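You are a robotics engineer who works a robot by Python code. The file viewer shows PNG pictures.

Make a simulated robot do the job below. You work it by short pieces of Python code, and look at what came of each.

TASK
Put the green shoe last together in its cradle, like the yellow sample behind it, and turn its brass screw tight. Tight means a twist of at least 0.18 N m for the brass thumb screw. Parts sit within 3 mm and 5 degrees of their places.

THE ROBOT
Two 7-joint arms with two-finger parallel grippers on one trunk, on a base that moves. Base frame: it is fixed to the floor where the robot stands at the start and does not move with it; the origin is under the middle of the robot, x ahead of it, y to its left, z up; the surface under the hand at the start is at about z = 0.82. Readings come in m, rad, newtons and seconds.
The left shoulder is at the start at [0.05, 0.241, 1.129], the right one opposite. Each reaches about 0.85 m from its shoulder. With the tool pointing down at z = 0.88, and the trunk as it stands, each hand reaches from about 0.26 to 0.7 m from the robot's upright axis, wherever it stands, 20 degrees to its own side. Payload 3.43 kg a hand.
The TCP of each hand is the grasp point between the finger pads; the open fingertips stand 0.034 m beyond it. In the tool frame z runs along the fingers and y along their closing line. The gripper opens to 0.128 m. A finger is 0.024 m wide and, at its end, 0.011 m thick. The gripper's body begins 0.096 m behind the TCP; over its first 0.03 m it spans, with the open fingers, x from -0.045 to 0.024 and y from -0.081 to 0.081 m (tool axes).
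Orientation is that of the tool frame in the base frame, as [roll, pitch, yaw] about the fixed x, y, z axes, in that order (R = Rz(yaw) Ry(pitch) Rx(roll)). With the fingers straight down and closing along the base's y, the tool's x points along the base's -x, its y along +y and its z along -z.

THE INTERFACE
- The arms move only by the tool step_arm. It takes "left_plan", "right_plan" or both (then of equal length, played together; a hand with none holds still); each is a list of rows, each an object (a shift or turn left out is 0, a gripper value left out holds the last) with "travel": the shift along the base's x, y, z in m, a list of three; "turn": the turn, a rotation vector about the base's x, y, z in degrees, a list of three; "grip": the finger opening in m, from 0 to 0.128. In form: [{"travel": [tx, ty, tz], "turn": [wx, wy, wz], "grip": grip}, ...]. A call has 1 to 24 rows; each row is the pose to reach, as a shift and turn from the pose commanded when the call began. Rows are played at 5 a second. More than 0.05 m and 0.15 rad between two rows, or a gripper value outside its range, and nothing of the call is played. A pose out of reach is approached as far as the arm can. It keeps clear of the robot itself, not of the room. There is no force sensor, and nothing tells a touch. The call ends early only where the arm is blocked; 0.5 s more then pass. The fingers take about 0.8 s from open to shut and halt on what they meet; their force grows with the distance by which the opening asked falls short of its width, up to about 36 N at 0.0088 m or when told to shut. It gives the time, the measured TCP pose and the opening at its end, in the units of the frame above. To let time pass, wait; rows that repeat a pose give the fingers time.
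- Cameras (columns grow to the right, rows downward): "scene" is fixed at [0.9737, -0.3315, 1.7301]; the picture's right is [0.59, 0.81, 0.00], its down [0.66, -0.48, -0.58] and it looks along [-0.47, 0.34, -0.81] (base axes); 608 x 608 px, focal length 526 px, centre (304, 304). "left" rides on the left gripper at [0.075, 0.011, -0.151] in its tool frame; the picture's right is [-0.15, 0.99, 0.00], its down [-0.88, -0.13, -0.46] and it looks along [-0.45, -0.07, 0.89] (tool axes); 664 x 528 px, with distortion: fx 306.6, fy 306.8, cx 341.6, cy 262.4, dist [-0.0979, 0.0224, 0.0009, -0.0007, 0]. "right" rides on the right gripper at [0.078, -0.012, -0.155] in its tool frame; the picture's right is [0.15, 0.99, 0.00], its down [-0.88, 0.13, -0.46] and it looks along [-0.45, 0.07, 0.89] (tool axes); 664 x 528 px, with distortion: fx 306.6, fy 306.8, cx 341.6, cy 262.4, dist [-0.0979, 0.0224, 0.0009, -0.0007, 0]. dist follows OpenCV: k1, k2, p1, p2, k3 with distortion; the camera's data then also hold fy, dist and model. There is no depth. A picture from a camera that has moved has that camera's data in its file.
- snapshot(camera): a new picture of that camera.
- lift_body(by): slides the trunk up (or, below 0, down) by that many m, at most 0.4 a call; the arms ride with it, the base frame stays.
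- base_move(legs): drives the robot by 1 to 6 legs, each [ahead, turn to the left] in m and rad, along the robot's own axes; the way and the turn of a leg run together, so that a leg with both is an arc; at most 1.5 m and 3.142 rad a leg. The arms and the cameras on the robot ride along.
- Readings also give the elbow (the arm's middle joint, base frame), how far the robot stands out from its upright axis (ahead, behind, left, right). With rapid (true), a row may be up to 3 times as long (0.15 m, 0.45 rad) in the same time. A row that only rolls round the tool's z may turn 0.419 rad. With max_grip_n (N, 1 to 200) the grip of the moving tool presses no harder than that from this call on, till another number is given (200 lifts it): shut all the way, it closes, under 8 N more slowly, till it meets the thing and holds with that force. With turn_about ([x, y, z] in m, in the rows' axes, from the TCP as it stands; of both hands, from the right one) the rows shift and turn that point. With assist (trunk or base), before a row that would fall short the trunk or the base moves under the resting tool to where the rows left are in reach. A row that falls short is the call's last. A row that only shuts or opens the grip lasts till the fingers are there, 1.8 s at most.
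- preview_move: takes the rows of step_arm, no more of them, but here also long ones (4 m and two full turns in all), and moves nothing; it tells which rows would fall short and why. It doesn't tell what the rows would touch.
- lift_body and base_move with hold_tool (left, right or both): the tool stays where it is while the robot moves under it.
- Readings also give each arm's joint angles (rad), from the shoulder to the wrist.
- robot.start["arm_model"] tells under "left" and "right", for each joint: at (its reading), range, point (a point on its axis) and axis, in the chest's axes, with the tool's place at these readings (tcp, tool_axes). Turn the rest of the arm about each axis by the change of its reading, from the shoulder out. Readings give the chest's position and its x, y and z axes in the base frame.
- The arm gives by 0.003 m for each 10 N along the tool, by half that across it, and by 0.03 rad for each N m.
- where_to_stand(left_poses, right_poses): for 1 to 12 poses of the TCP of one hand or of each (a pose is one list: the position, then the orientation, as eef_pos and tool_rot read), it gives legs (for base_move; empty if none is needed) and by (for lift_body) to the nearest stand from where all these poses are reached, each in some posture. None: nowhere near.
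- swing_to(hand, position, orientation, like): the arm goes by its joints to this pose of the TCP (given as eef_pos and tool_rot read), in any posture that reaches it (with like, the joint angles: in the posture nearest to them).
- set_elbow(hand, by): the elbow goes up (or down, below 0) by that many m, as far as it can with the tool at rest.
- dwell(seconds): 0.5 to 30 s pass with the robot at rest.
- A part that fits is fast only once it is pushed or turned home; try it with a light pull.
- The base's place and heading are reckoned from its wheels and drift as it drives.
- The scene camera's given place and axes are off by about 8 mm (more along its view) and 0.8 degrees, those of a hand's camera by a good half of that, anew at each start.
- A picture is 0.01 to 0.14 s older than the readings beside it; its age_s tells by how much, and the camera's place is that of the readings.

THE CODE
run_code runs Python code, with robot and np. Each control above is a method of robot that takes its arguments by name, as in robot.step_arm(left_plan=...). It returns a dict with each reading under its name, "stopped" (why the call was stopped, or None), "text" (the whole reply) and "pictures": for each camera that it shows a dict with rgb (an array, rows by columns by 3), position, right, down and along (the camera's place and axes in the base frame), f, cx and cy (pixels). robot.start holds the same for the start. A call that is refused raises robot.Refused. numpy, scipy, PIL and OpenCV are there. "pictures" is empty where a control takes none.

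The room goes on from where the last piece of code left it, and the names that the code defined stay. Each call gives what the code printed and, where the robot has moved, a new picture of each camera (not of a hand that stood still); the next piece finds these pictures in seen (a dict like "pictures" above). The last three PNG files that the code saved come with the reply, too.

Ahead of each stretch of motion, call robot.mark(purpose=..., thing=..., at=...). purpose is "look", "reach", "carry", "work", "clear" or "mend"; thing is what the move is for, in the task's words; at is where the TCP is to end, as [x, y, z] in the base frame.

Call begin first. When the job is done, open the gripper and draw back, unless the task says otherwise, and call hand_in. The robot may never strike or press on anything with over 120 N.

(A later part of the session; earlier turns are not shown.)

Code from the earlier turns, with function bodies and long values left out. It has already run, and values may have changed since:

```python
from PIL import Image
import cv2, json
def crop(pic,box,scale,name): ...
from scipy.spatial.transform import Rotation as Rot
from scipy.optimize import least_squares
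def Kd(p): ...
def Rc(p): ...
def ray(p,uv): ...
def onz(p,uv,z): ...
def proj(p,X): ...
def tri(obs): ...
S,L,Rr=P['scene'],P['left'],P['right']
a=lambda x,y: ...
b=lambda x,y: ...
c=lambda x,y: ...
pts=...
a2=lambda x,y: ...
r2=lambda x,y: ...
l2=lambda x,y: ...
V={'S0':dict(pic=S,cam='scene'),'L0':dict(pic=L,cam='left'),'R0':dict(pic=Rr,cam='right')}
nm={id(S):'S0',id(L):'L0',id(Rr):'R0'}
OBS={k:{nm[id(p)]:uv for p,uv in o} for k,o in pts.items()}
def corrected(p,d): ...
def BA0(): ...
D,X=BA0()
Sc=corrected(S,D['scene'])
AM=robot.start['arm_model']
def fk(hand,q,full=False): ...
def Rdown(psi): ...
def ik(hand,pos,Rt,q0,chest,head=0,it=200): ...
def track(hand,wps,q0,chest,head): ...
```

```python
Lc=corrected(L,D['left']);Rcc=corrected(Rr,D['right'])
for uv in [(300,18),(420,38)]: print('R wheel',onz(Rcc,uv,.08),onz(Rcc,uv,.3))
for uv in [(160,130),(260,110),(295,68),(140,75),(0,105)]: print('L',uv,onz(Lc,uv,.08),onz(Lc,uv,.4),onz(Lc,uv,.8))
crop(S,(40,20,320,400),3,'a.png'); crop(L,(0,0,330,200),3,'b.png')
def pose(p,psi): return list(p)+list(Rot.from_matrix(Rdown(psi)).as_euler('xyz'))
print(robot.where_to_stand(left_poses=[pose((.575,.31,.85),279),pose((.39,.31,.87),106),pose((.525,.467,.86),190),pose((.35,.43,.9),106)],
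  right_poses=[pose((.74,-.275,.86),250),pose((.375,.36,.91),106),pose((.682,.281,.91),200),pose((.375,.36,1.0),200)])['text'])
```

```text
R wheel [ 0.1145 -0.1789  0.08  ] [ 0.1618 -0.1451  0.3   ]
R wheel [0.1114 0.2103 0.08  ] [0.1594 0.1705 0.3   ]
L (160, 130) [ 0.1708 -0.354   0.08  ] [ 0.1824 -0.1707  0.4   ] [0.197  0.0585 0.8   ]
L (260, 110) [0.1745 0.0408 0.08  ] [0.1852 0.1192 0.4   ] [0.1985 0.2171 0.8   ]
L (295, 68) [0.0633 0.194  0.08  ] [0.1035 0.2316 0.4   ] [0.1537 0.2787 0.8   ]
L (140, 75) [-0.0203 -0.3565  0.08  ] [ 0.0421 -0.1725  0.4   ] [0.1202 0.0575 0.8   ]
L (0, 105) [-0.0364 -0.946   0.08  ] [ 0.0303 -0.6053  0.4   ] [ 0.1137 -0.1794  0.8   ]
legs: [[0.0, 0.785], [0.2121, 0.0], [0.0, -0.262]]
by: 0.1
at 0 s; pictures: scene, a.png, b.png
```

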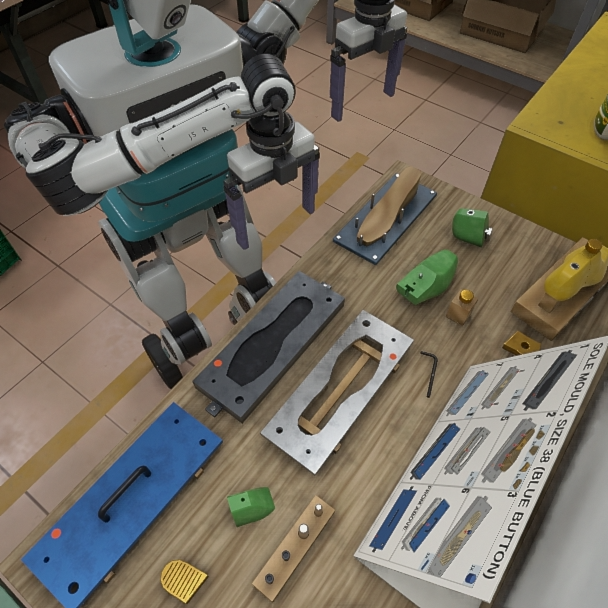

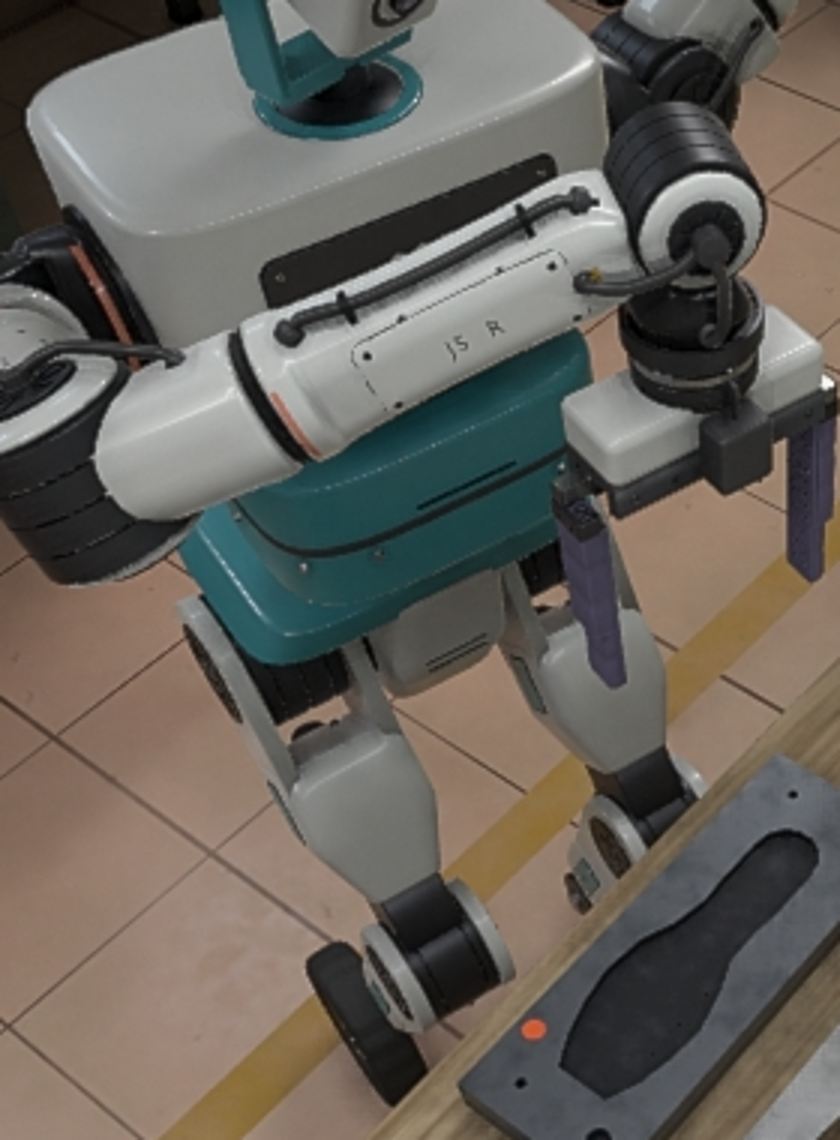

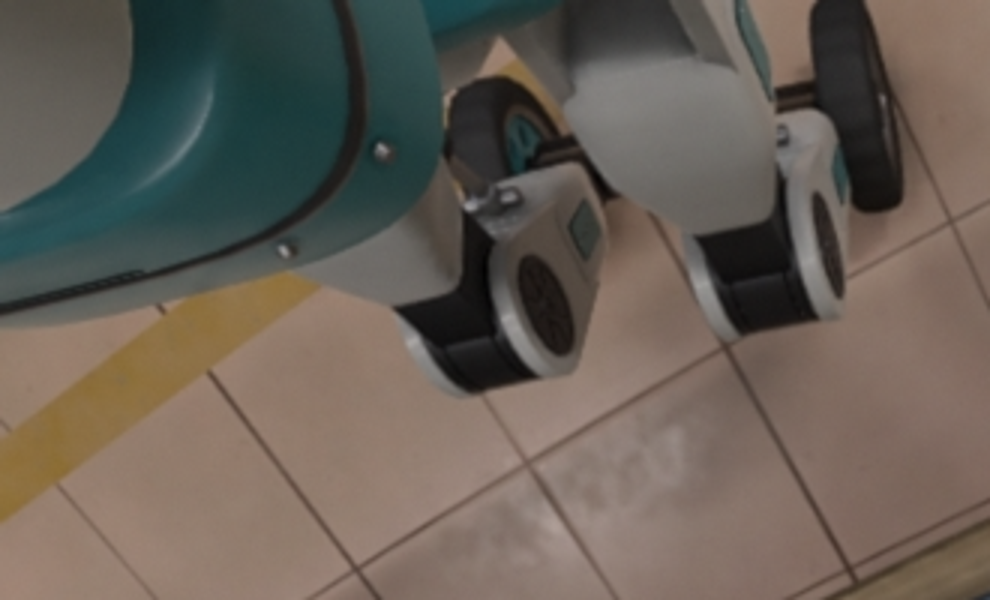

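```python
def ikopt(hand,pos,Rt,q0,chest,head):
    Rb=Rot.from_euler('z',head).as_matrix(); p=Rb.T@(np.array(pos)-chest); Rt=Rb.T@Rt
    lo,hi=np.array(AM[hand]['range']).T; mid=(lo+hi)/2; half=(hi-lo)/2
    def r(q):
        t,R=fk(hand,q); return np.r_[(p-t)*100,Rot.from_matrix(Rt@R.T).as_rotvec()*30,.3*((q-mid)/half)**3]
    s=least_squares(r,np.clip(q0,lo+.011,hi-.011),bounds=(lo+.01,hi-.01),max_nfev=60)
    return s.x,np.linalg.norm(s.fun[:6])/100
qL=np.array([1.2,.6,1.2,1.5,-1.4,1.4,0]);qR=np.array([1.5,.5,-1.4,1.3,1.6,-1.5,0])
for (ah,hd) in [(0.125,33),(0.15,33),(0.14,38)]:
    h=np.radians(hd); ch=np.array([ah/h*np.sin(h),ah/h*(1-np.cos(h)),1.129]); print('stand',ah,hd,ch,'edge',.37-ch[:2]@[.956,.292])
    for n,p,psi in [('fore',(.575,.31,.85),279),('fore',(.575,.31,.85),99),('cr',(.39,.31,.87),106),('cr',(.39,.31,.87),286),('heel',(.525,.467,.86),10),('heel',(.525,.467,.86),190),('crh',(.35,.43,.9),286),('crh',(.35,.43,.9),106)]:
        q,e=ikopt('left',p,Rdown(psi),qL,ch,h); print(' L',n,psi,q.round(2),round(e,4))
    for n,p,psi in [('blk',(.74,-.275,.85),250),('blk',(.74,-.275,.85),70),('crb',(.375,.36,.91),106),('crb',(.375,.36,.91),286),('scr',(.682,.281,.91),200),('scr',(.682,.281,.98),200),('crs',(.375,.36,1.0),200)]:
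        q,e=ikopt('right',p,Rdown(psi),qR,ch,h); print(' R',n,psi,q.round(2),round(e,4))
```

```text
stand 0.125 33 [0.1182 0.035  1.129 ] edge 0.24677433342632282
 L fore 279 [ 1.57  0.01 -1.73  1.04 -1.49  1.43 -0.97] 0.0
 L fore 99 [ 1.57  0.01 -1.74  1.04 -1.48  1.43  2.17] 0.0
 L cr 106 [ 1.74  0.5  -1.83  1.99 -1.51  1.35  2.74] 0.0
 L cr 286 [ 1.71  0.5  -1.8   1.99 -1.52  1.37 -0.4 ] 0.0
 L heel 10 [ 1.6   0.36 -1.74  1.13 -1.48  1.44  0.36] 0.0
 L heel 190 [ 1.02 -0.03 -0.3   1.   -2.85  2.    2.99] 0.025
 L crh 286 [ 1.75  0.87 -1.76  2.01 -1.49  1.47 -0.75] 0.0
 L crh 106 [ 1.76  0.87 -1.78  2.01 -1.48  1.46  2.4 ] 0.0
 R blk 250 [ 0.05  1.71 -0.34  1.52  1.73 -1.29 -0.75] 0.0
 R blk 70 [-0.27  1.95 -0.31  1.52 -1.11  1.04 -0.84] 0.0
 R crb 106 [ 2.24 -0.39 -2.29  1.33  2.62 -1.    2.99] 0.0071
 R crb 286 [ 1.7  -0.19 -1.66  1.32  1.72 -1.5   0.22] 0.0
 R scr 200 [ 1.62  0.16 -1.62  0.83  1.64 -1.57  0.89] 0.0
 R scr 200 [ 1.76  0.13 -1.65  0.77  1.74 -1.66  0.86] 0.0
 R crs 200 [ 1.92 -0.19 -1.62  1.25  1.93 -1.57  1.66] 0.0001
stand 0.15 33 [0.1418 0.042  1.129 ] edge 0.2221292001115874
 L fore 279 [ 1.59  0.08 -1.75  1.2  -1.49  1.41 -0.88] 0.0
 L fore 99 [ 1.6   0.08 -1.76  1.2  -1.48  1.41  2.27] 0.0
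 L cr 106 [ 1.74  0.53 -1.82  2.09 -1.53  1.35  2.81] 0.0
 L cr 286 [ 1.72  0.54 -1.8   2.09 -1.54  1.37 -0.33] 0.0
 L heel 10 [ 1.61  0.44 -1.75  1.28 -1.49  1.43  0.43] 0.0
 L heel 190 [ 0.96 -0.01 -0.29  1.08 -2.85  2.    2.99] 0.0417
 L crh 286 [ 1.75  0.93 -1.75  2.1  -1.5   1.48 -0.71] 0.0
 L crh 106 [ 1.76  0.93 -1.77  2.1  -1.5   1.47  2.43] 0.0
 R blk 250 [ 0.34  1.78 -0.69  1.62  1.76 -1.23 -0.73] 0.0
 R blk 70 [ 0.04  1.89 -0.53  1.62 -1.23  1.09 -0.77] 0.0
 R crb 106 [ 2.3  -0.39 -2.27  1.41  2.67 -0.95  2.99] 0.0167
 R crb 286 [ 1.71 -0.2  -1.66  1.38  1.73 -1.49  0.29] 0.0
 R scr 200 [ 1.65  0.22 -1.66  1.01  1.67 -1.55  1.01] 0.0
 R scr 200 [ 1.79  0.2  -1.69  0.96  1.78 -1.63  0.98] 0.0
 R crs 200 [ 1.93 -0.2  -1.61  1.31  1.95 -1.55  1.73] 0.0001
stand 0.14 38 [0.13   0.0447 1.129 ] edge 0.23269179184192243
 L fore 279 [ 1.56 -0.11 -1.71  0.98 -1.5   1.45 -1.  ] 0.0
 L fore 99 [ 1.56 -0.11 -1.72  0.98 -1.5   1.44  2.14] 0.0
 L cr 106 [ 1.76  0.38 -1.84  1.96 -1.48  1.32  2.73] 0.0
 L cr 286 [ 1.72  0.39 -1.8   1.96 -1.51  1.36 -0.41] 0.0
 L heel 10 [ 1.6   0.24 -1.74  1.08 -1.47  1.44  0.34] 0.0
 L heel 190 [ 1.03 -0.11 -0.34  0.98 -2.85  2.    2.99] 0.0227
 L crh 286 [ 1.76  0.75 -1.78  1.98 -1.47  1.45 -0.75] 0.0
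 L crh 106 [ 1.78  0.75 -1.8   1.98 -1.46  1.43  2.39] 0.0
 R blk 250 [ 0.67  1.85 -1.06  1.6   1.79 -1.2  -0.79] 0.0
 R blk 70 [-0.03  2.07 -0.75  1.6  -0.93  0.89 -0.96] 0.0
 R crb 106 [ 2.37 -0.39 -2.38  1.48  2.77 -0.89  2.99] 0.0004
 R crb 286 [ 1.72 -0.07 -1.68  1.48  1.73 -1.47  0.34] 0.0
 R scr 200 [ 1.66  0.38 -1.67  1.12  1.67 -1.54  1.05] 0.0
 R scr 200 [ 1.81  0.36 -1.71  1.07  1.79 -1.63  1.02] 0.0
 R crs 200 [ 1.94 -0.07 -1.64  1.41  1.95 -1.54  1.78] 0.0
at 0 s; pictures: none, as the robot has not moved
```

```python
crop(S,(440,0,608,250),4,'a.png'); crop(L,(440,30,664,400),3,'b.png')
print(tri([(Sc,(507,129)),(Lc,(486,147))]))
for z in (.8,.9,1.0,1.05): print(z,onz(Sc,(507,129),z),onz(Sc,(607,160),z),onz(Sc,(607,22),z),onz(Lc,(662,197),z),onz(Lc,(662,55),z))
h=np.radians(35); ch=np.array([.14/h*np.sin(h),.14/h*(1-np.cos(h)),1.129]); Rb=Rot.from_euler('z',h).as_matrix()
q1,e=ikopt('left',(.56,.33,1.0),Rdown(279),np.array([1.8,.1,-1.7,1.1,-1.6,1.5,-1]),ch,h); print(q1,e)
q0=np.array(AM['left']['at'])
for f in np.linspace(0,1,9):
    t,R,P_,A_=fk('left',q0*(1-f)+q1*f,True); print(round(f,2),Rb@t+ch,Rb@R[:,2],'elbow',Rb@P_[3]+ch)
```

```text
(array([0.3586, 0.5883, 0.9159]), [array([-49.7,  12.2]), array([68.1, 55.4])])
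0.8 [0.3161 0.8703 0.8   ] [0.5629 0.9817 0.8   ] [0.1296 1.5994 0.8   ] [0.4196 0.8683 0.8   ] [0.2018 0.7994 0.8   ]
0.9 [0.3874 0.7408 0.9   ] [0.6075 0.8401 0.9   ] [0.221  1.3911 0.9   ] [0.3773 0.7582 0.9   ] [0.2044 0.7036 0.9   ]
1.0 [0.4586 0.6113 1.    ] [0.6521 0.6986 1.    ] [0.3124 1.1829 1.    ] [0.3349 0.6481 1.    ] [0.2071 0.6077 1.    ]
1.05 [0.4943 0.5465 1.05  ] [0.6745 0.6278 1.05  ] [0.3581 1.0788 1.05  ] [0.3137 0.5931 1.05  ] [0.2084 0.5598 1.05  ]
[ 1.9163  0.0473 -1.7783  1.1038 -1.1785  1.564  -1.0058] 2.9185461275093987e-05
0.0 [0.1843 0.4789 1.126 ] [ 0.0006 -0.     -1.    ] elbow [-0.1112  0.4773  1.3063]
0.12 [0.1845 0.5239 1.1119] [ 0.2411 -0.1922 -0.9513] elbow [-0.1448  0.501   1.2293]
0.25 [0.2105 0.5494 1.0784] [ 0.4053 -0.3731 -0.8346] elbow [-0.1356  0.5269  1.1513]
0.38 [0.2686 0.5463 1.0421] [ 0.4554 -0.5366 -0.7104] elbow [-0.0865  0.5513  1.0907]
0.5 [0.3467 0.511  1.0168] [ 0.3926 -0.6599 -0.6406] elbow [-0.0087  0.5677  1.0608]
0.62 [0.4232 0.4507 1.004 ] [ 0.2538 -0.7028 -0.6646] elbow [0.0818 0.5683 1.0673]
0.75 [0.4825 0.385  0.9962] [ 0.1007 -0.6192 -0.7787] elbow [0.1679 0.5471 1.1062]
0.88 [0.5245 0.3395 0.9903] [ 0.0009 -0.3798 -0.9251] elbow [0.2357 0.5011 1.1659]
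1.0 [0.56 0.33 1.  ] [ 0.0001 -0.     -1.    ] elbow [0.2773 0.4321 1.2303]
at 0 s; pictures: a.png, b.png
```

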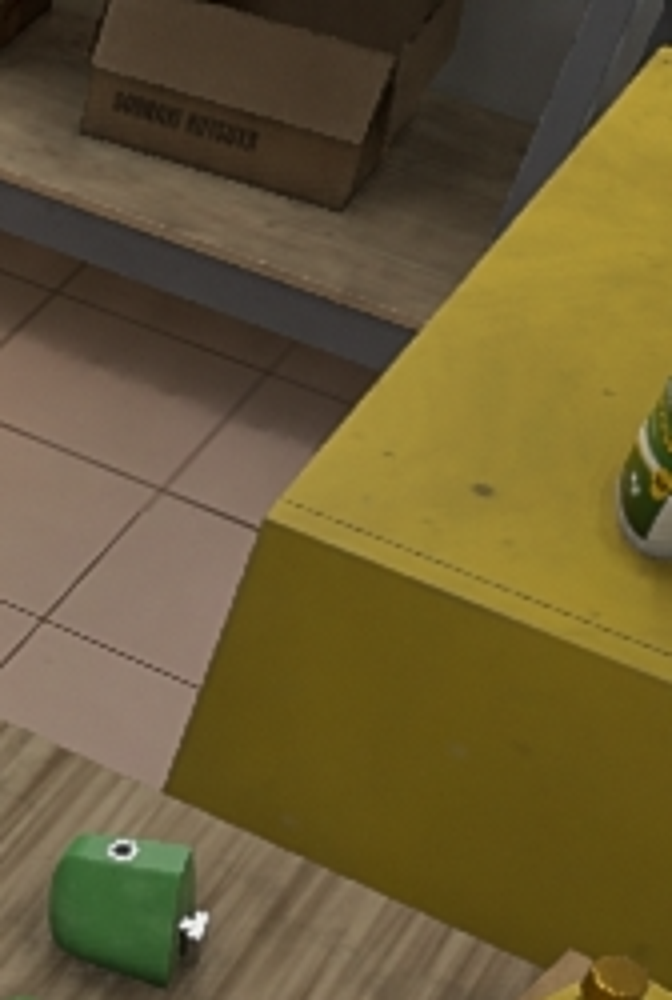

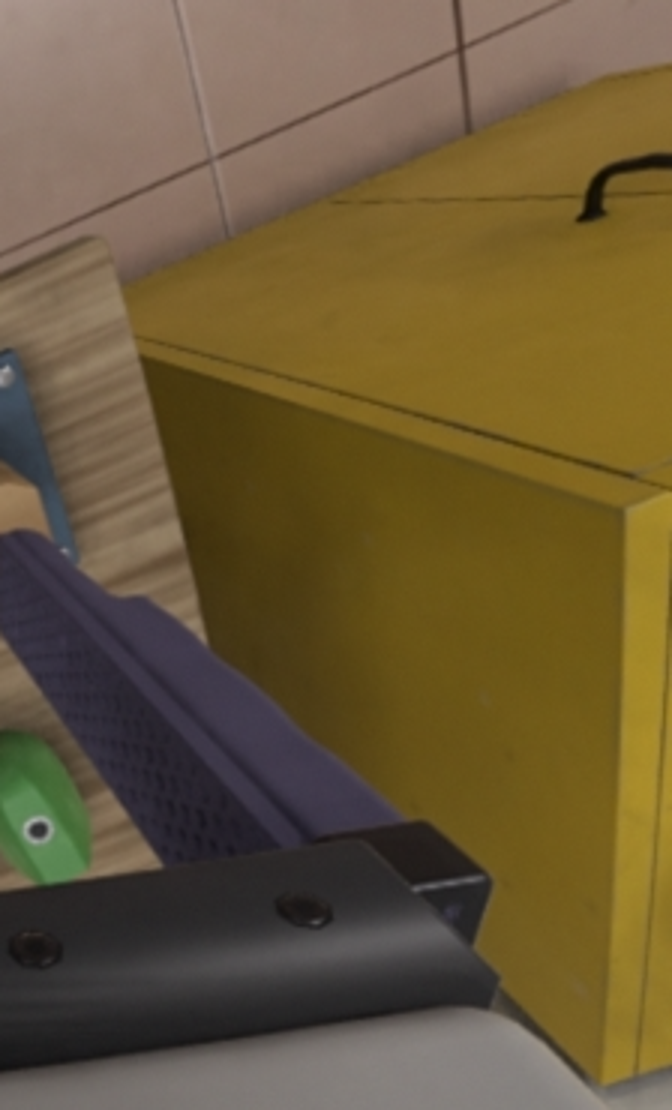

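```python
print(tri([(Sc,(507,129.5)),(Lc,(648,200))]))
LOG=[]
def keep(r,tag):
    LOG.append((tag,r))
    for k,p in r['pictures'].items():
        V[k[0].upper()+tag]=dict(pic=p,cam=k,r=r)
def snap(tag,cams=('scene','left','right')):
    for k in cams:
        r=robot.snapshot(camera=k); keep(r,tag)
    return r
robot.mark(purpose='reach',thing='fore part of the green shoe last',at=[0.575,0.31,0.85])
r=robot.base_move(legs=[[0.14,0.61]]); print(r['text']); print(r['pictures'].keys())
keep(r,'1m')
r=snap('1'); print(r['text'])
```

```text
(array([0.3831, 0.7486, 0.8915]), [array([-0.3,  0.3]), array([0.8, 0.2])])
time: 2.2
left_eef_pos: [0.1895, 0.4772, 1.1256]
left_tool_rot: [-3.14, 0.0, -2.544]
left_gripper_width: 0.1279
left_joint angles: [0.094, 2.149, 0.449, 2.059, -0.799, 1.709, -2.487]
left_elbow: [-0.1049, 0.4813, 1.3039]
right_eef_pos: [0.4887, 0.2952, 1.0963]
right_tool_rot: [-3.141, -0.001, -2.548]
right_gripper_width: 0.128
right_joint angles: [1.939, 0.122, -1.408, 1.321, 1.885, -1.85, 1.274]
right_elbow: [0.5558, 0.015, 1.2432]
trunk travel left (down, up): [-0.3, 0.101]
robot x, y, heading: [0.1316, 0.0387, 0.596]
stands out: [0.485, 0.28, 0.571, 0.322]
chest position: [0.1277, 0.0396, 1.1302]
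chest axes: [[0.8281, 0.5605, 0.0002], [-0.5605, 0.8281, 0.0], [-0.0002, -0.0001, 1.0]]
dict_keys([])
taken
at 2 s; pictures: scene, right, left
```

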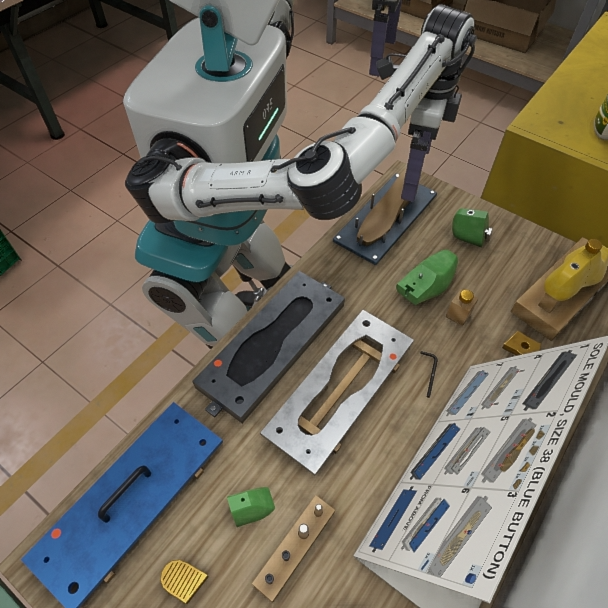

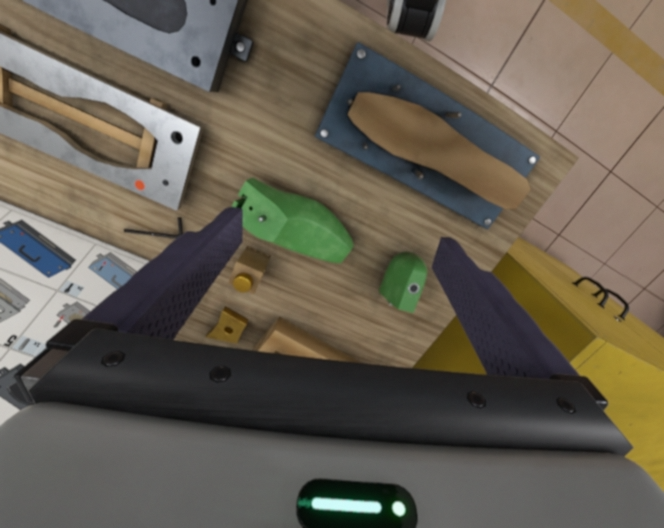

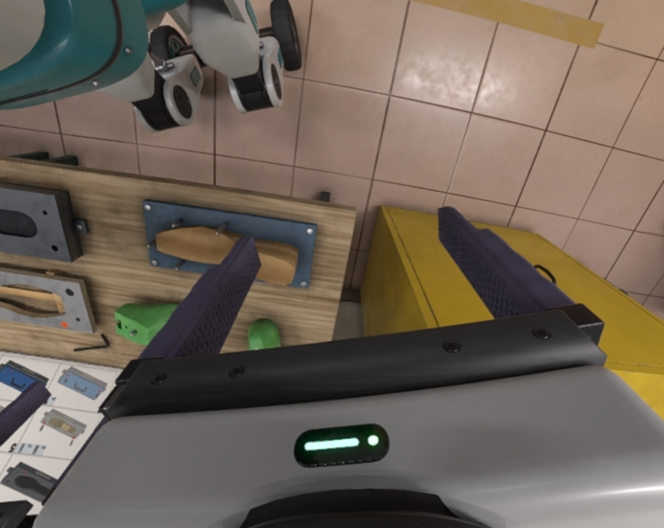

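```python
def zoom(v,cx,cy,w,h=None,s=None,name='a.png',marks=None,gain=1.0):
    p=V[v]['pic'] if isinstance(v,str) else v; h=h or w
    s=s or int(min(1100/w,1100/h)); x0=int(cx-w//2);y0=int(cy-h//2)
    im=np.array(Image.fromarray(p['rgb']).crop((x0,y0,x0+w,y0+h)).resize((w*s,h*s),Image.BICUBIC))
    if gain!=1: im=(255*(im/255.)**(1/gain)).astype(np.uint8)
    im=np.ascontiguousarray(im)
    if marks is not None:
        for m,col in marks:
            for u in np.atleast_2d(m):
                cv2.circle(im,(int(round((u[0]-x0+.5)*s-.5)),int(round((u[1]-y0+.5)*s-.5))),2,col,-1)
    Image.fromarray(im).save(name); print(name,v if isinstance(v,str) else '','x0,y0,s',x0,y0,s)
    return lambda x,y:(x0+(x+.5)/s-.5,y0+(y+.5)/s-.5)
za=zoom('R1',425,135,240,200,5,'a.png')
zb=zoom('R1',330,250,220,160,5,'b.png')
zc=zoom('L1',210,270,240,170,5,'c.png')
```

```text
a.png R1 x0,y0,s 305 35 5
b.png R1 x0,y0,s 220 170 5
c.png L1 x0,y0,s 90 185 5
at 2 s; pictures: a.png, b.png, c.png
```

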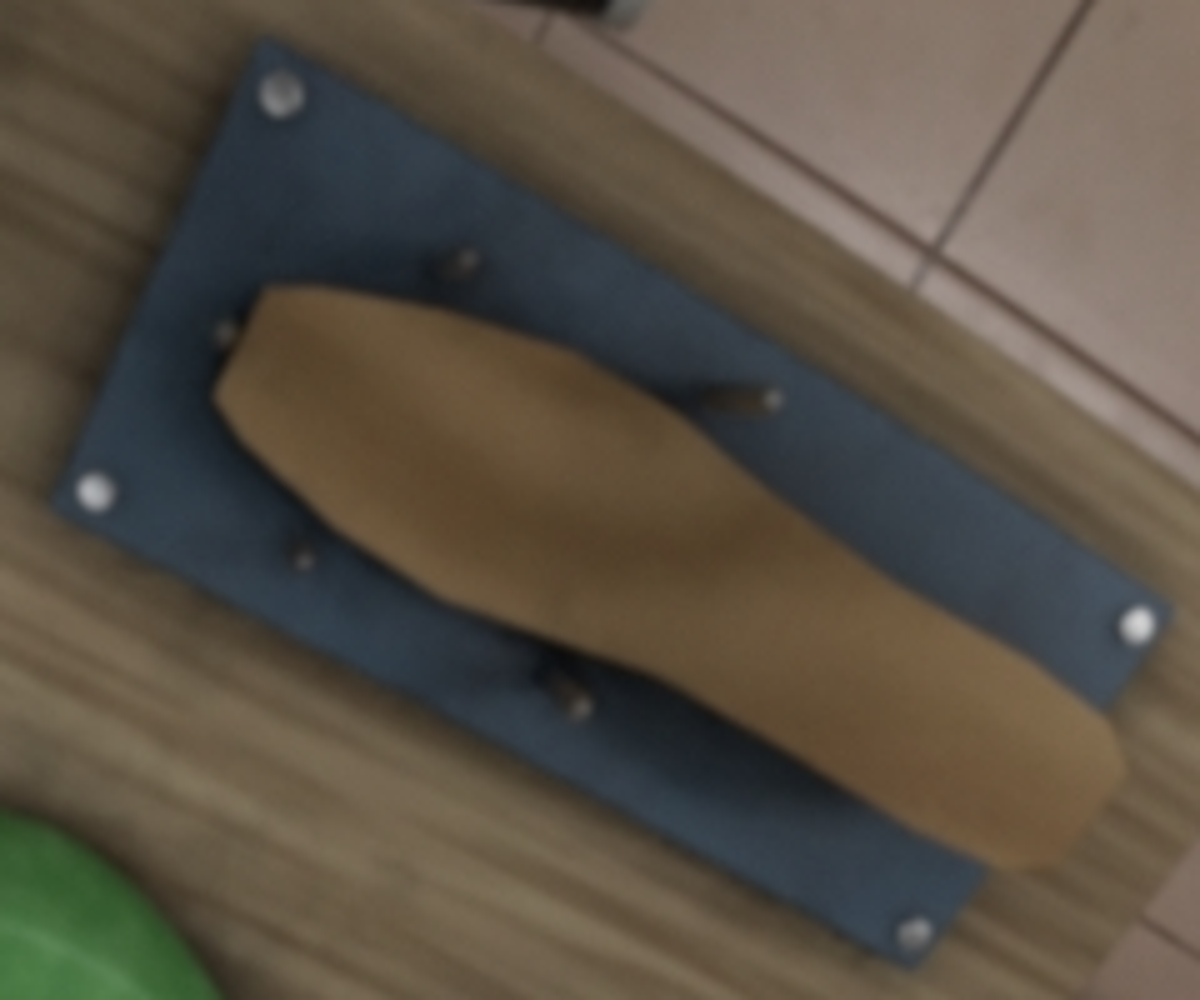

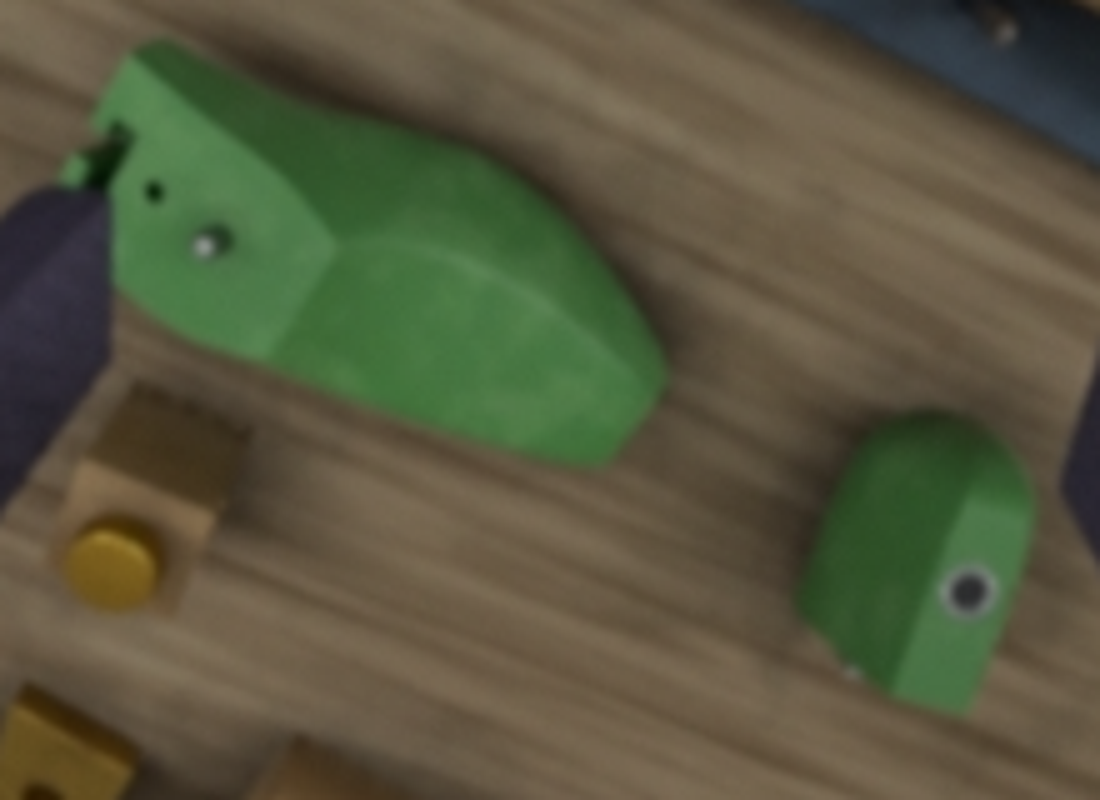

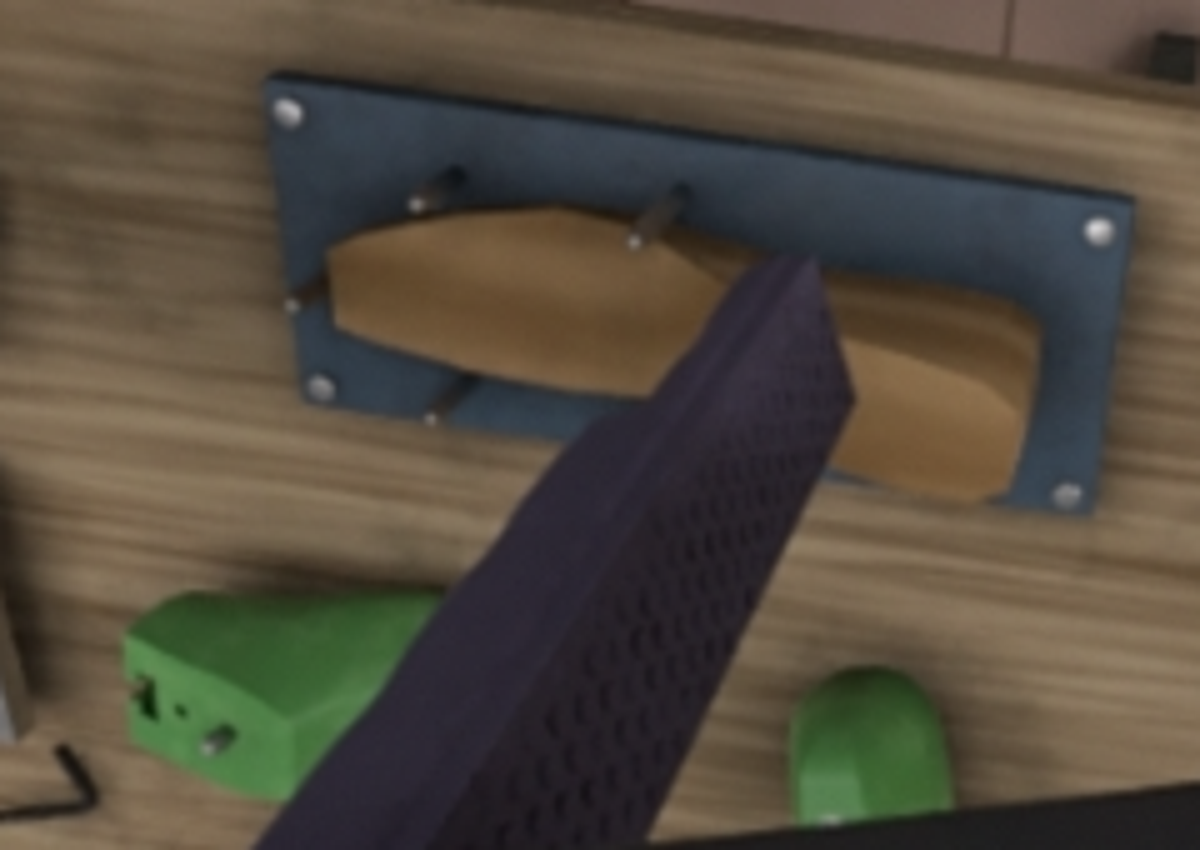

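```python
def add(v,z,d):
    for k,xy in d.items(): OBS.setdefault(k,{})[v]=z(*xy)
add('R1',za,dict(bolt_near_toe=(281,94),bolt_far_toe=(96,492),bolt_near_heel=(1137,624),bolt_far_heel=(914,934),pin_toe=(226,333),pin_n1=(467,261),pin_n2=(772,399),pin_f1=(303,559),pin_f2=(580,707)))
add('R1',zb,dict(thimble=(968,591),f_hole=(154,190),f_pin=(204,245),scr_top=(112,569),f_cL=(133,58),f_sL=(338,245),f_sR=(268,357)))
add('L1',zc,dict(bolt_near_toe=(287,112),bolt_far_toe=(320,388),bolt_near_heel=(1099,231),bolt_far_heel=(1067,495),pin_toe=(292,304),pin_n1=(417,204),pin_n2=(634,241),pin_f1=(431,417),f_hole=(181,711),f_pin=(209,747),f_cL=(126,637),f_sL=(290,718)))
c0=lambda x,y:(385+(x+.5)/8-.5,195+(y+.5)/8-.5)
add('S0',c0,dict(f_hole=(235,709),f_pin=(286,637),scr_top=(654,798),f_cL=(98,712),f_sL=(291,556),f_sR=(410,630),f_cR=(257,825)))
za=zoom('R1',150,130,240,240,4,'a.png')
zb=zoom('L1',60,280,120,200,5,'b.png')
zc=zoom('R1',340,240,260,110,4,'c.png',gain=1.6)
rr=LOG[1][1]
for h in ('left','right'):
    for r_,v in ((robot.start,h[0].upper()+'0'),(r if False else LOG[0][1],h[0].upper()+'1')):
        p=V[v]['pic']; Rt=Rot.from_euler('xyz',r_[h+'_tool_rot']).as_matrix(); print(h,Rt.T@(p['position']-np.array(r_[h+'_eef_pos'])),(Rt.T@Rc(p)).T.ravel())
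print(LOG[0][1]['left_tool_rot'],LOG[0][1]['left_eef_pos'])
```

```text
a.png R1 x0,y0,s 30 10 4
b.png L1 x0,y0,s 0 180 5
c.png R1 x0,y0,s 210 185 4
left [ 0.0756  0.0099 -0.1501] [-0.149   0.9889  0.0007 -0.8795 -0.1322 -0.4572 -0.4519 -0.0687  0.8894]
left [ 0.0748  0.0112 -0.1501] [-0.1478  0.989  -0.001  -0.8796 -0.1319 -0.4569 -0.452  -0.0666  0.8895]
right [ 0.0792 -0.0115 -0.1549] [ 0.146   0.9893  0.0028 -0.8804  0.1312 -0.4554 -0.4509  0.0641  0.8902]
right [ 0.0781 -0.0119 -0.1537] [ 0.1476  0.9891 -0.0006 -0.8799  0.131  -0.4569 -0.4517  0.068   0.8895]
[-3.14, 0.0, -2.544] [0.1895, 0.4772, 1.1256]
at 2 s; pictures: a.png, b.png, c.png
```

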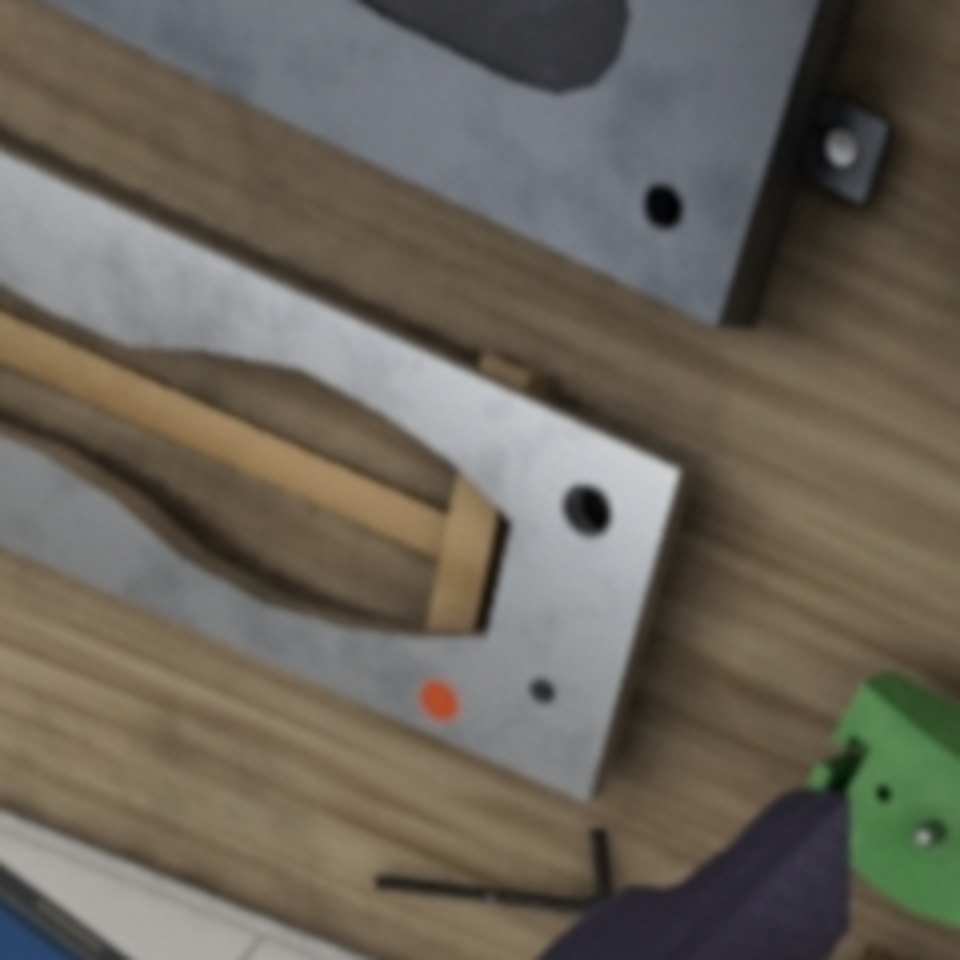

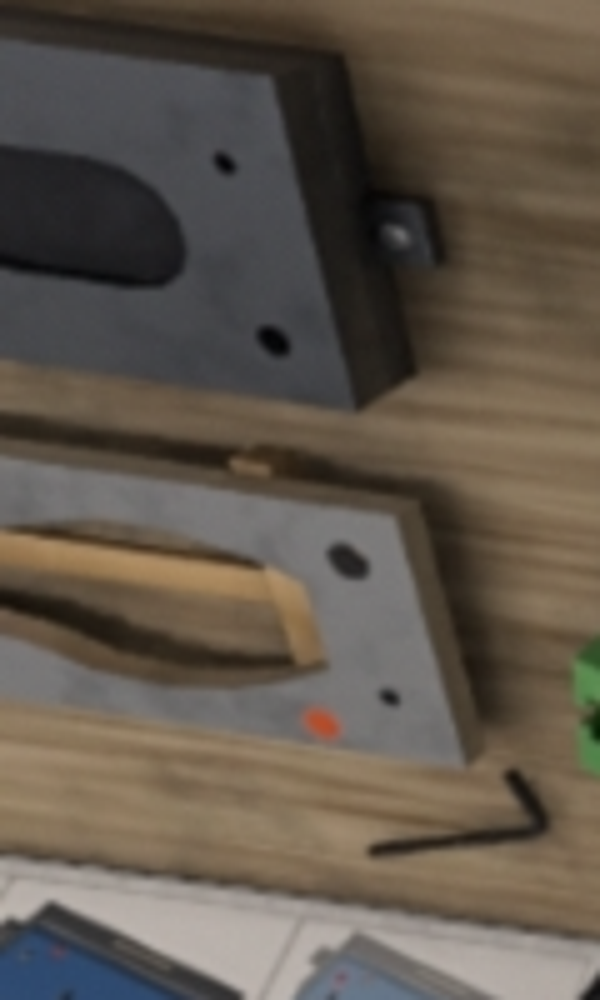

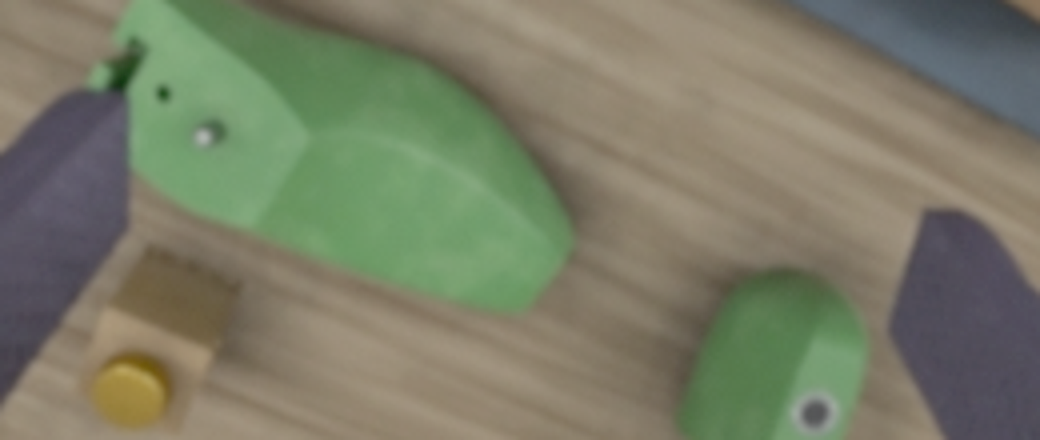

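```python
add('R1',za,dict(g_b2=(663,206),m_b2=(587,510),m_s2=(542,690),red2=(439,700.5),keyend=(377,882)))
add('L1',zb,dict(g_s2=(224,162),g_b2=(273,341),m_b2=(348,561),m_s2=(389,697),red2=(321,724),keyend=(370,851)))
from scipy.sparse import lil_matrix
cams=['scene','left','right']
def drifted(p,d):
    R=Rot.from_euler('z',d[2]).as_matrix(); q=dict(p); q['position']=R@np.array(p['position'])+[d[0],d[1],0]
    for k in ('right','down','along'): q[k]=R@np.array(p[k])
    return q
VC={};DV={};DR=np.zeros(3)
EXTRA=[]
def camof(v,D_,dr,dv):
    p=corrected(V[v]['pic'],D_[V[v]['cam']]+(dv if V[v]['cam']!='scene' else 0))
    if V[v]['cam']=='scene' or v[1:]=='0': p=drifted(p,dr)
    return p
def C(v):
    if V[v]['cam']=='scene': return {**VC['S0'],'rgb':V[v]['pic']['rgb']}
    return VC[v] if v in VC else camof(v,D,DR,np.zeros(6))
def BA(sp=.0005,sr=.0008,spx=.3,show=1.0,verbose=True):
    global D,DR,X
    names=[n for n in OBS if len(OBS[n])>=2]; vs=sorted({v for n in names for v in OBS[n]})
    X0=np.array([X[n] if n in X else tri([(C(v) if VC else V[v]['pic'],uv) for v,uv in OBS[n].items()])[0] for n in names])
    sg={'scene':np.array([.006,.006,.01]+[np.radians(.6)]*3),'left':np.array([.003,.003,.006]+[np.radians(.35)]*3)}; sg['right']=sg['left']
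    idx={v:[i for i,n in enumerate(names) if v in OBS[n]] for v in vs}; uvs={v:np.array([OBS[names[i]][v] for i in idx[v]]) for v in vs}
    n0=21+6*len(vs); sv=np.array([sp]*3+[sr]*3)
    def res(x):
        D_={c:x[6*i:6*i+6] for i,c in enumerate(cams)}; dr=x[18:21]; Xs=x[n0:].reshape(-1,3)
        r=[D_[c]/sg[c] for c in cams]+[dr/[.008,.008,.02]]+[(x[21:n0].reshape(-1,6)/sv).ravel()]
        for j,v in enumerate(vs):
            r.append(((proj(camof(v,D_,dr,x[21+6*j:27+6*j]),Xs[idx[v]])-uvs[v])/spx).ravel())
        for f in EXTRA: r.append(f(D_,dict(zip(names,Xs))))
        return np.concatenate(r)
    x0=np.r_[np.concatenate([D[c] for c in cams]),DR,np.concatenate([DV.get(v,np.zeros(6)) for v in vs]),X0.ravel()]
    s=least_squares(res,x0,x_scale=.001,loss='soft_l1',f_scale=2.5,max_nfev=25)
    x=s.x; D={c:x[6*i:6*i+6] for i,c in enumerate(cams)}; DR=x[18:21]; X.update(dict(zip(names,x[n0:].reshape(-1,3))))
    cov=np.linalg.inv(s.jac.T@s.jac); sd=np.sqrt(np.diag(cov))
    for j,v in enumerate(vs):
        DV[v]=x[21+6*j:27+6*j]; VC[v]=camof(v,D,DR,DV[v]); e=proj(VC[v],[X[names[i]] for i in idx[v]])-uvs[v]
        if verbose: print(v,len(e),'rms',np.sqrt((e**2).mean()).round(2),'dv',(DV[v][:3]*1000).round(2),np.degrees(DV[v][3:]).round(3),[(names[idx[v][k]],e[k].round(1)) for k in range(len(e)) if np.abs(e[k]).max()>show])
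    for i,c in enumerate(cams): print(c,(D[c][:3]*1000).round(2),np.degrees(D[c][3:]).round(3),'sd',(sd[6*i:6*i+3]*1000).round(1),np.degrees(sd[6*i+3:6*i+6]).round(2))
    print('drift',DR)
BA()
for k,v in X.items(): print(k,v)
```

```text
L0 16 rms 0.21 dv [-0.1   0.07  0.06] [-0.02  -0.007 -0.009] []
L1 18 rms 0.19 dv [ 0.04 -0.07 -0.12] [0.017 0.005 0.014] []
R0 18 rms 0.17 dv [ 0.14 -0.25  0.31] [-0.001 -0.011  0.   ] []
R1 21 rms 0.16 dv [-0.08  0.23 -0.26] [-0.002  0.009 -0.004] []
S0 29 rms 0.15 dv [0. 0. 0.] [0. 0. 0.] []
scene [ 3.58  3.91 -3.15] [-0.635  0.338  0.318] sd [4.1 4.6 7.5] [0.18 0.19 0.21]
left [ -2.4   -0.1  -11.32] [-0.197 -0.125  0.271] sd [2.7 2.4 4.6] [0.19 0.14 0.2 ]
right [ 2.26 -0.57  6.79] [-0.214 -0.17  -0.232] sd [2.4 2.2 4.3] [0.17 0.16 0.2 ]
drift [ 0.0013  0.0042 -0.0097]
bolt_near_toe [0.3732 0.22   0.8309]
bolt_far_toe [0.4691 0.2473 0.8311]
bolt_near_heel [0.3011 0.4707 0.8314]
bolt_far_heel [0.3963 0.4995 0.8298]
pin_toe [0.4208 0.2459 0.8595]
pin_n1 [0.3718 0.2754 0.8556]
pin_n2 [0.3461 0.3446 0.8718]
pin_f1 [0.4448 0.2944 0.8557]
pin_f2 [0.4227 0.3653 0.8711]
thimble [0.5307 0.4696 0.8849]
red1 [ 0.4953 -0.1765  0.8474]
g_s1 [ 0.5221 -0.2027  0.8474]
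g_b1 [ 0.5833 -0.1849  0.8472]
g_s2 [0.445  0.0676 0.8468]
g_b2 [0.5063 0.085  0.847 ]
m_b2 [0.5953 0.1104 0.8427]
m_s2 [0.6566 0.1278 0.8427]
red2 [0.6843 0.1014 0.843 ]
m_b1 [ 0.6724 -0.1599  0.8434]
m_s1 [ 0.734  -0.1424  0.8443]
bl_s [ 0.549  -0.2964  0.8437]
bl_b [ 0.6104 -0.279   0.8435]
keyend [0.7801 0.1069 0.8212]
f_hole [0.5944 0.237  0.8731]
f_pin [0.5916 0.2548 0.8862]
scr_top [0.684  0.2904 0.8885]
f_cL [0.5722 0.2128 0.869 ]
f_sL [0.5707 0.2792 0.8809]
f_sR [0.6071 0.2851 0.882 ]
at 2 s; pictures: none, as the robot has not moved
```

```python
za=zoom('L1',345,240,260,110,4,'a.png',gain=1.6)
zb=zoom('R0',340,240,260,110,4,'b.png',gain=1.6)
ST={'left':None,'right':None}
def cur(r,h): return np.array(r[h+'_eef_pos']),Rot.from_euler('xyz',r[h+'_tool_rot']).as_matrix()
last=LOG[0][1]
def row(p0,R0,p,R,grip=None):
    d=dict(travel=[float(x) for x in np.array(p)-p0],turn=[float(x) for x in np.degrees(Rot.from_matrix(R@R0.T).as_rotvec())])
    if grip is not None: d['grip']=float(grip)
    return d
p0,R0=cur(last,'left')
rows=[row(p0,R0,(.40,.37,1.04),Rdown(260)),row(p0,R0,(.583,.29,.96),Rdown(279)),row(p0,R0,(.583,.30,.86),Rdown(279)),row(p0,R0,(.5,.31,.96),Rdown(370)),row(p0,R0,(.395,.32,.9),Rdown(466))]
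print(robot.preview_move(left_plan=rows)['text'])
p0,R0=cur(last,'right')
rows=[row(p0,R0,(.62,.0,1.06),Rdown(150)),row(p0,R0,(.745,-.275,.97),Rdown(72)),row(p0,R0,(.745,-.275,.86),Rdown(72))]
print(robot.preview_move(right_plan=rows)['text'])
```

```text
a.png L1 x0,y0,s 215 185 4
b.png R0 x0,y0,s 210 185 4
left hand would fall short: row 2, 3, 4, 5 (row 2: joint 1, 2 at its end (1 is at the shoulder); short by 0.213 m and 0.332 rad; another posture of the arm reaches the last pose; with assist the robot looks for a place from which the rows are in reach)
every row is in reach
at 2 s; pictures: scene, a.png, b.png
```

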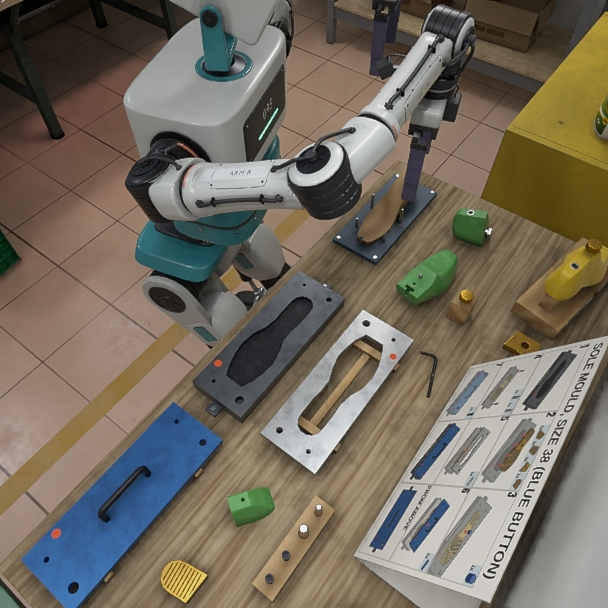

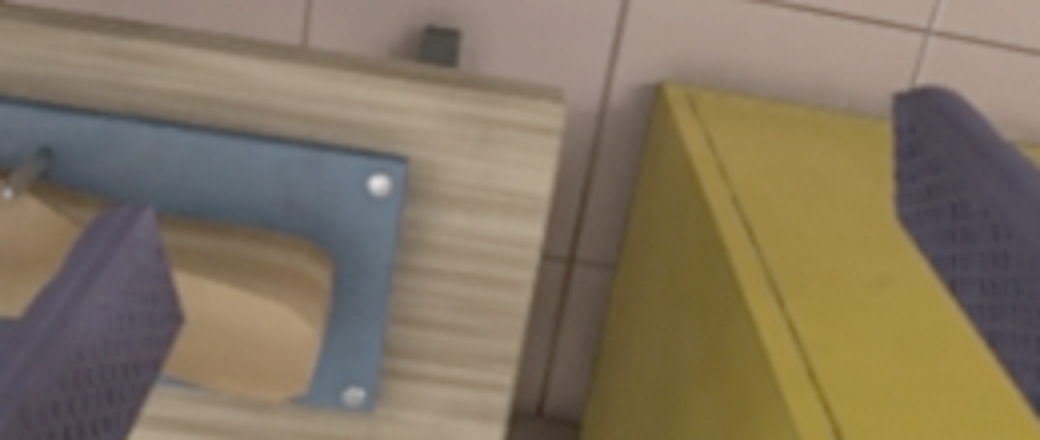

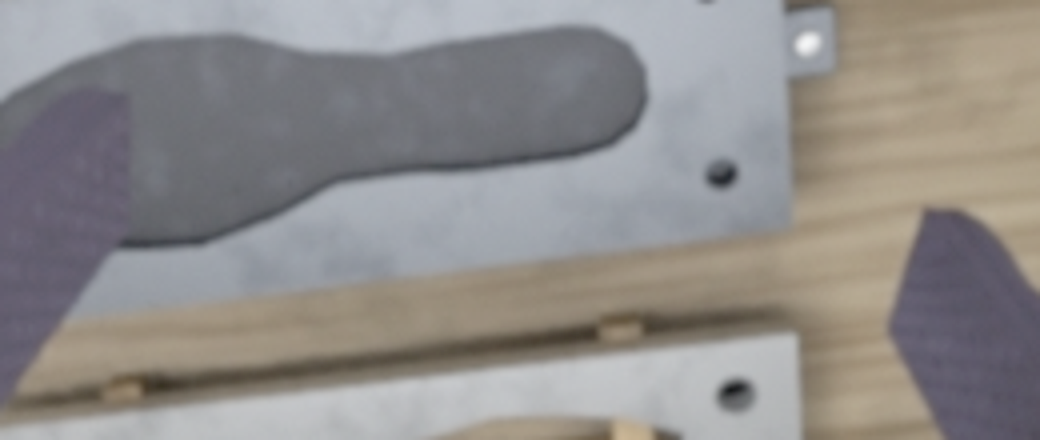

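```python
def mount_nom(h):
    s=1 if h=='left' else -1
    t=np.array([.0752,.0108,-.1505]) if h=='left' else np.array([.0784,-.0118,-.1545])
    R=np.array([[-.1478*s,.9890,0],[-.8798,-.1315*s,-.4568],[-.4518,-.0675*s,.8896]]).T
    u,_,vt=np.linalg.svd(R); return t,u@vt
def toolcam(h,D_=None):
    t,R=mount_nom(h); p=dict(V['L0']['pic']); p['position']=t; p['right'],p['down'],p['along']=R.T
    return corrected(p,(D_ or D)[h])
FO={'left':np.array([za(153,206),za(184,320),za(895,94),za(897,212)]),'right':np.array([zb(127,92),zb(131,220),zb(925,209),zb(890,330)])}
for h in FO:
    tc=toolcam(h)
    for uv,y in zip(FO[h],(-.064,-.064,.064,.064)):
        o,v=ray(tc,uv); print(h,o+v*(.034-o[2])/v[2], o+v*(y-o[1])/v[1])
bz=lambda x,y:(200+(x+.5)/9-.5,460+(y+.5)/9-.5)
for xy in [(246,343),(290,466),(428,290),(457,408),(385,357)]: print(onz(C('S0'),bz(*xy),.855))
for xy in [(335,602),(675,435),(615,245)]: print(onz(C('S0'),bz(*xy),.82))
```

```text
left [ 0.0107 -0.0635  0.034 ] [ 0.0103 -0.064   0.0353]
left [-0.0116 -0.0642  0.034 ] [-0.0114 -0.064   0.0335]
left [0.0114 0.0634 0.034 ] [0.0107 0.064  0.036 ]
left [-0.01    0.0634  0.034 ] [-0.0109  0.064   0.036 ]
right [ 0.0111 -0.0631  0.034 ] [ 0.01   -0.064   0.0371]
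right [-0.0106 -0.0623  0.034 ] [-0.0134 -0.064   0.0399]
right [0.0109 0.0649 0.034 ] [0.0118 0.064  0.0317]
right [-0.0115  0.0655  0.034 ] [-0.0097  0.064   0.0302]
[ 0.7197 -0.296   0.855 ]
[ 0.7423 -0.3011  0.855 ]
[ 0.7317 -0.2648  0.855 ]
[ 0.7519 -0.272   0.855 ]
[ 0.7368 -0.2774  0.855 ]
[ 0.7578 -0.3059  0.82  ]
[ 0.7712 -0.24    0.82  ]
[ 0.7362 -0.2291  0.82  ]
at 2 s; pictures: none, as the robot has not moved
```

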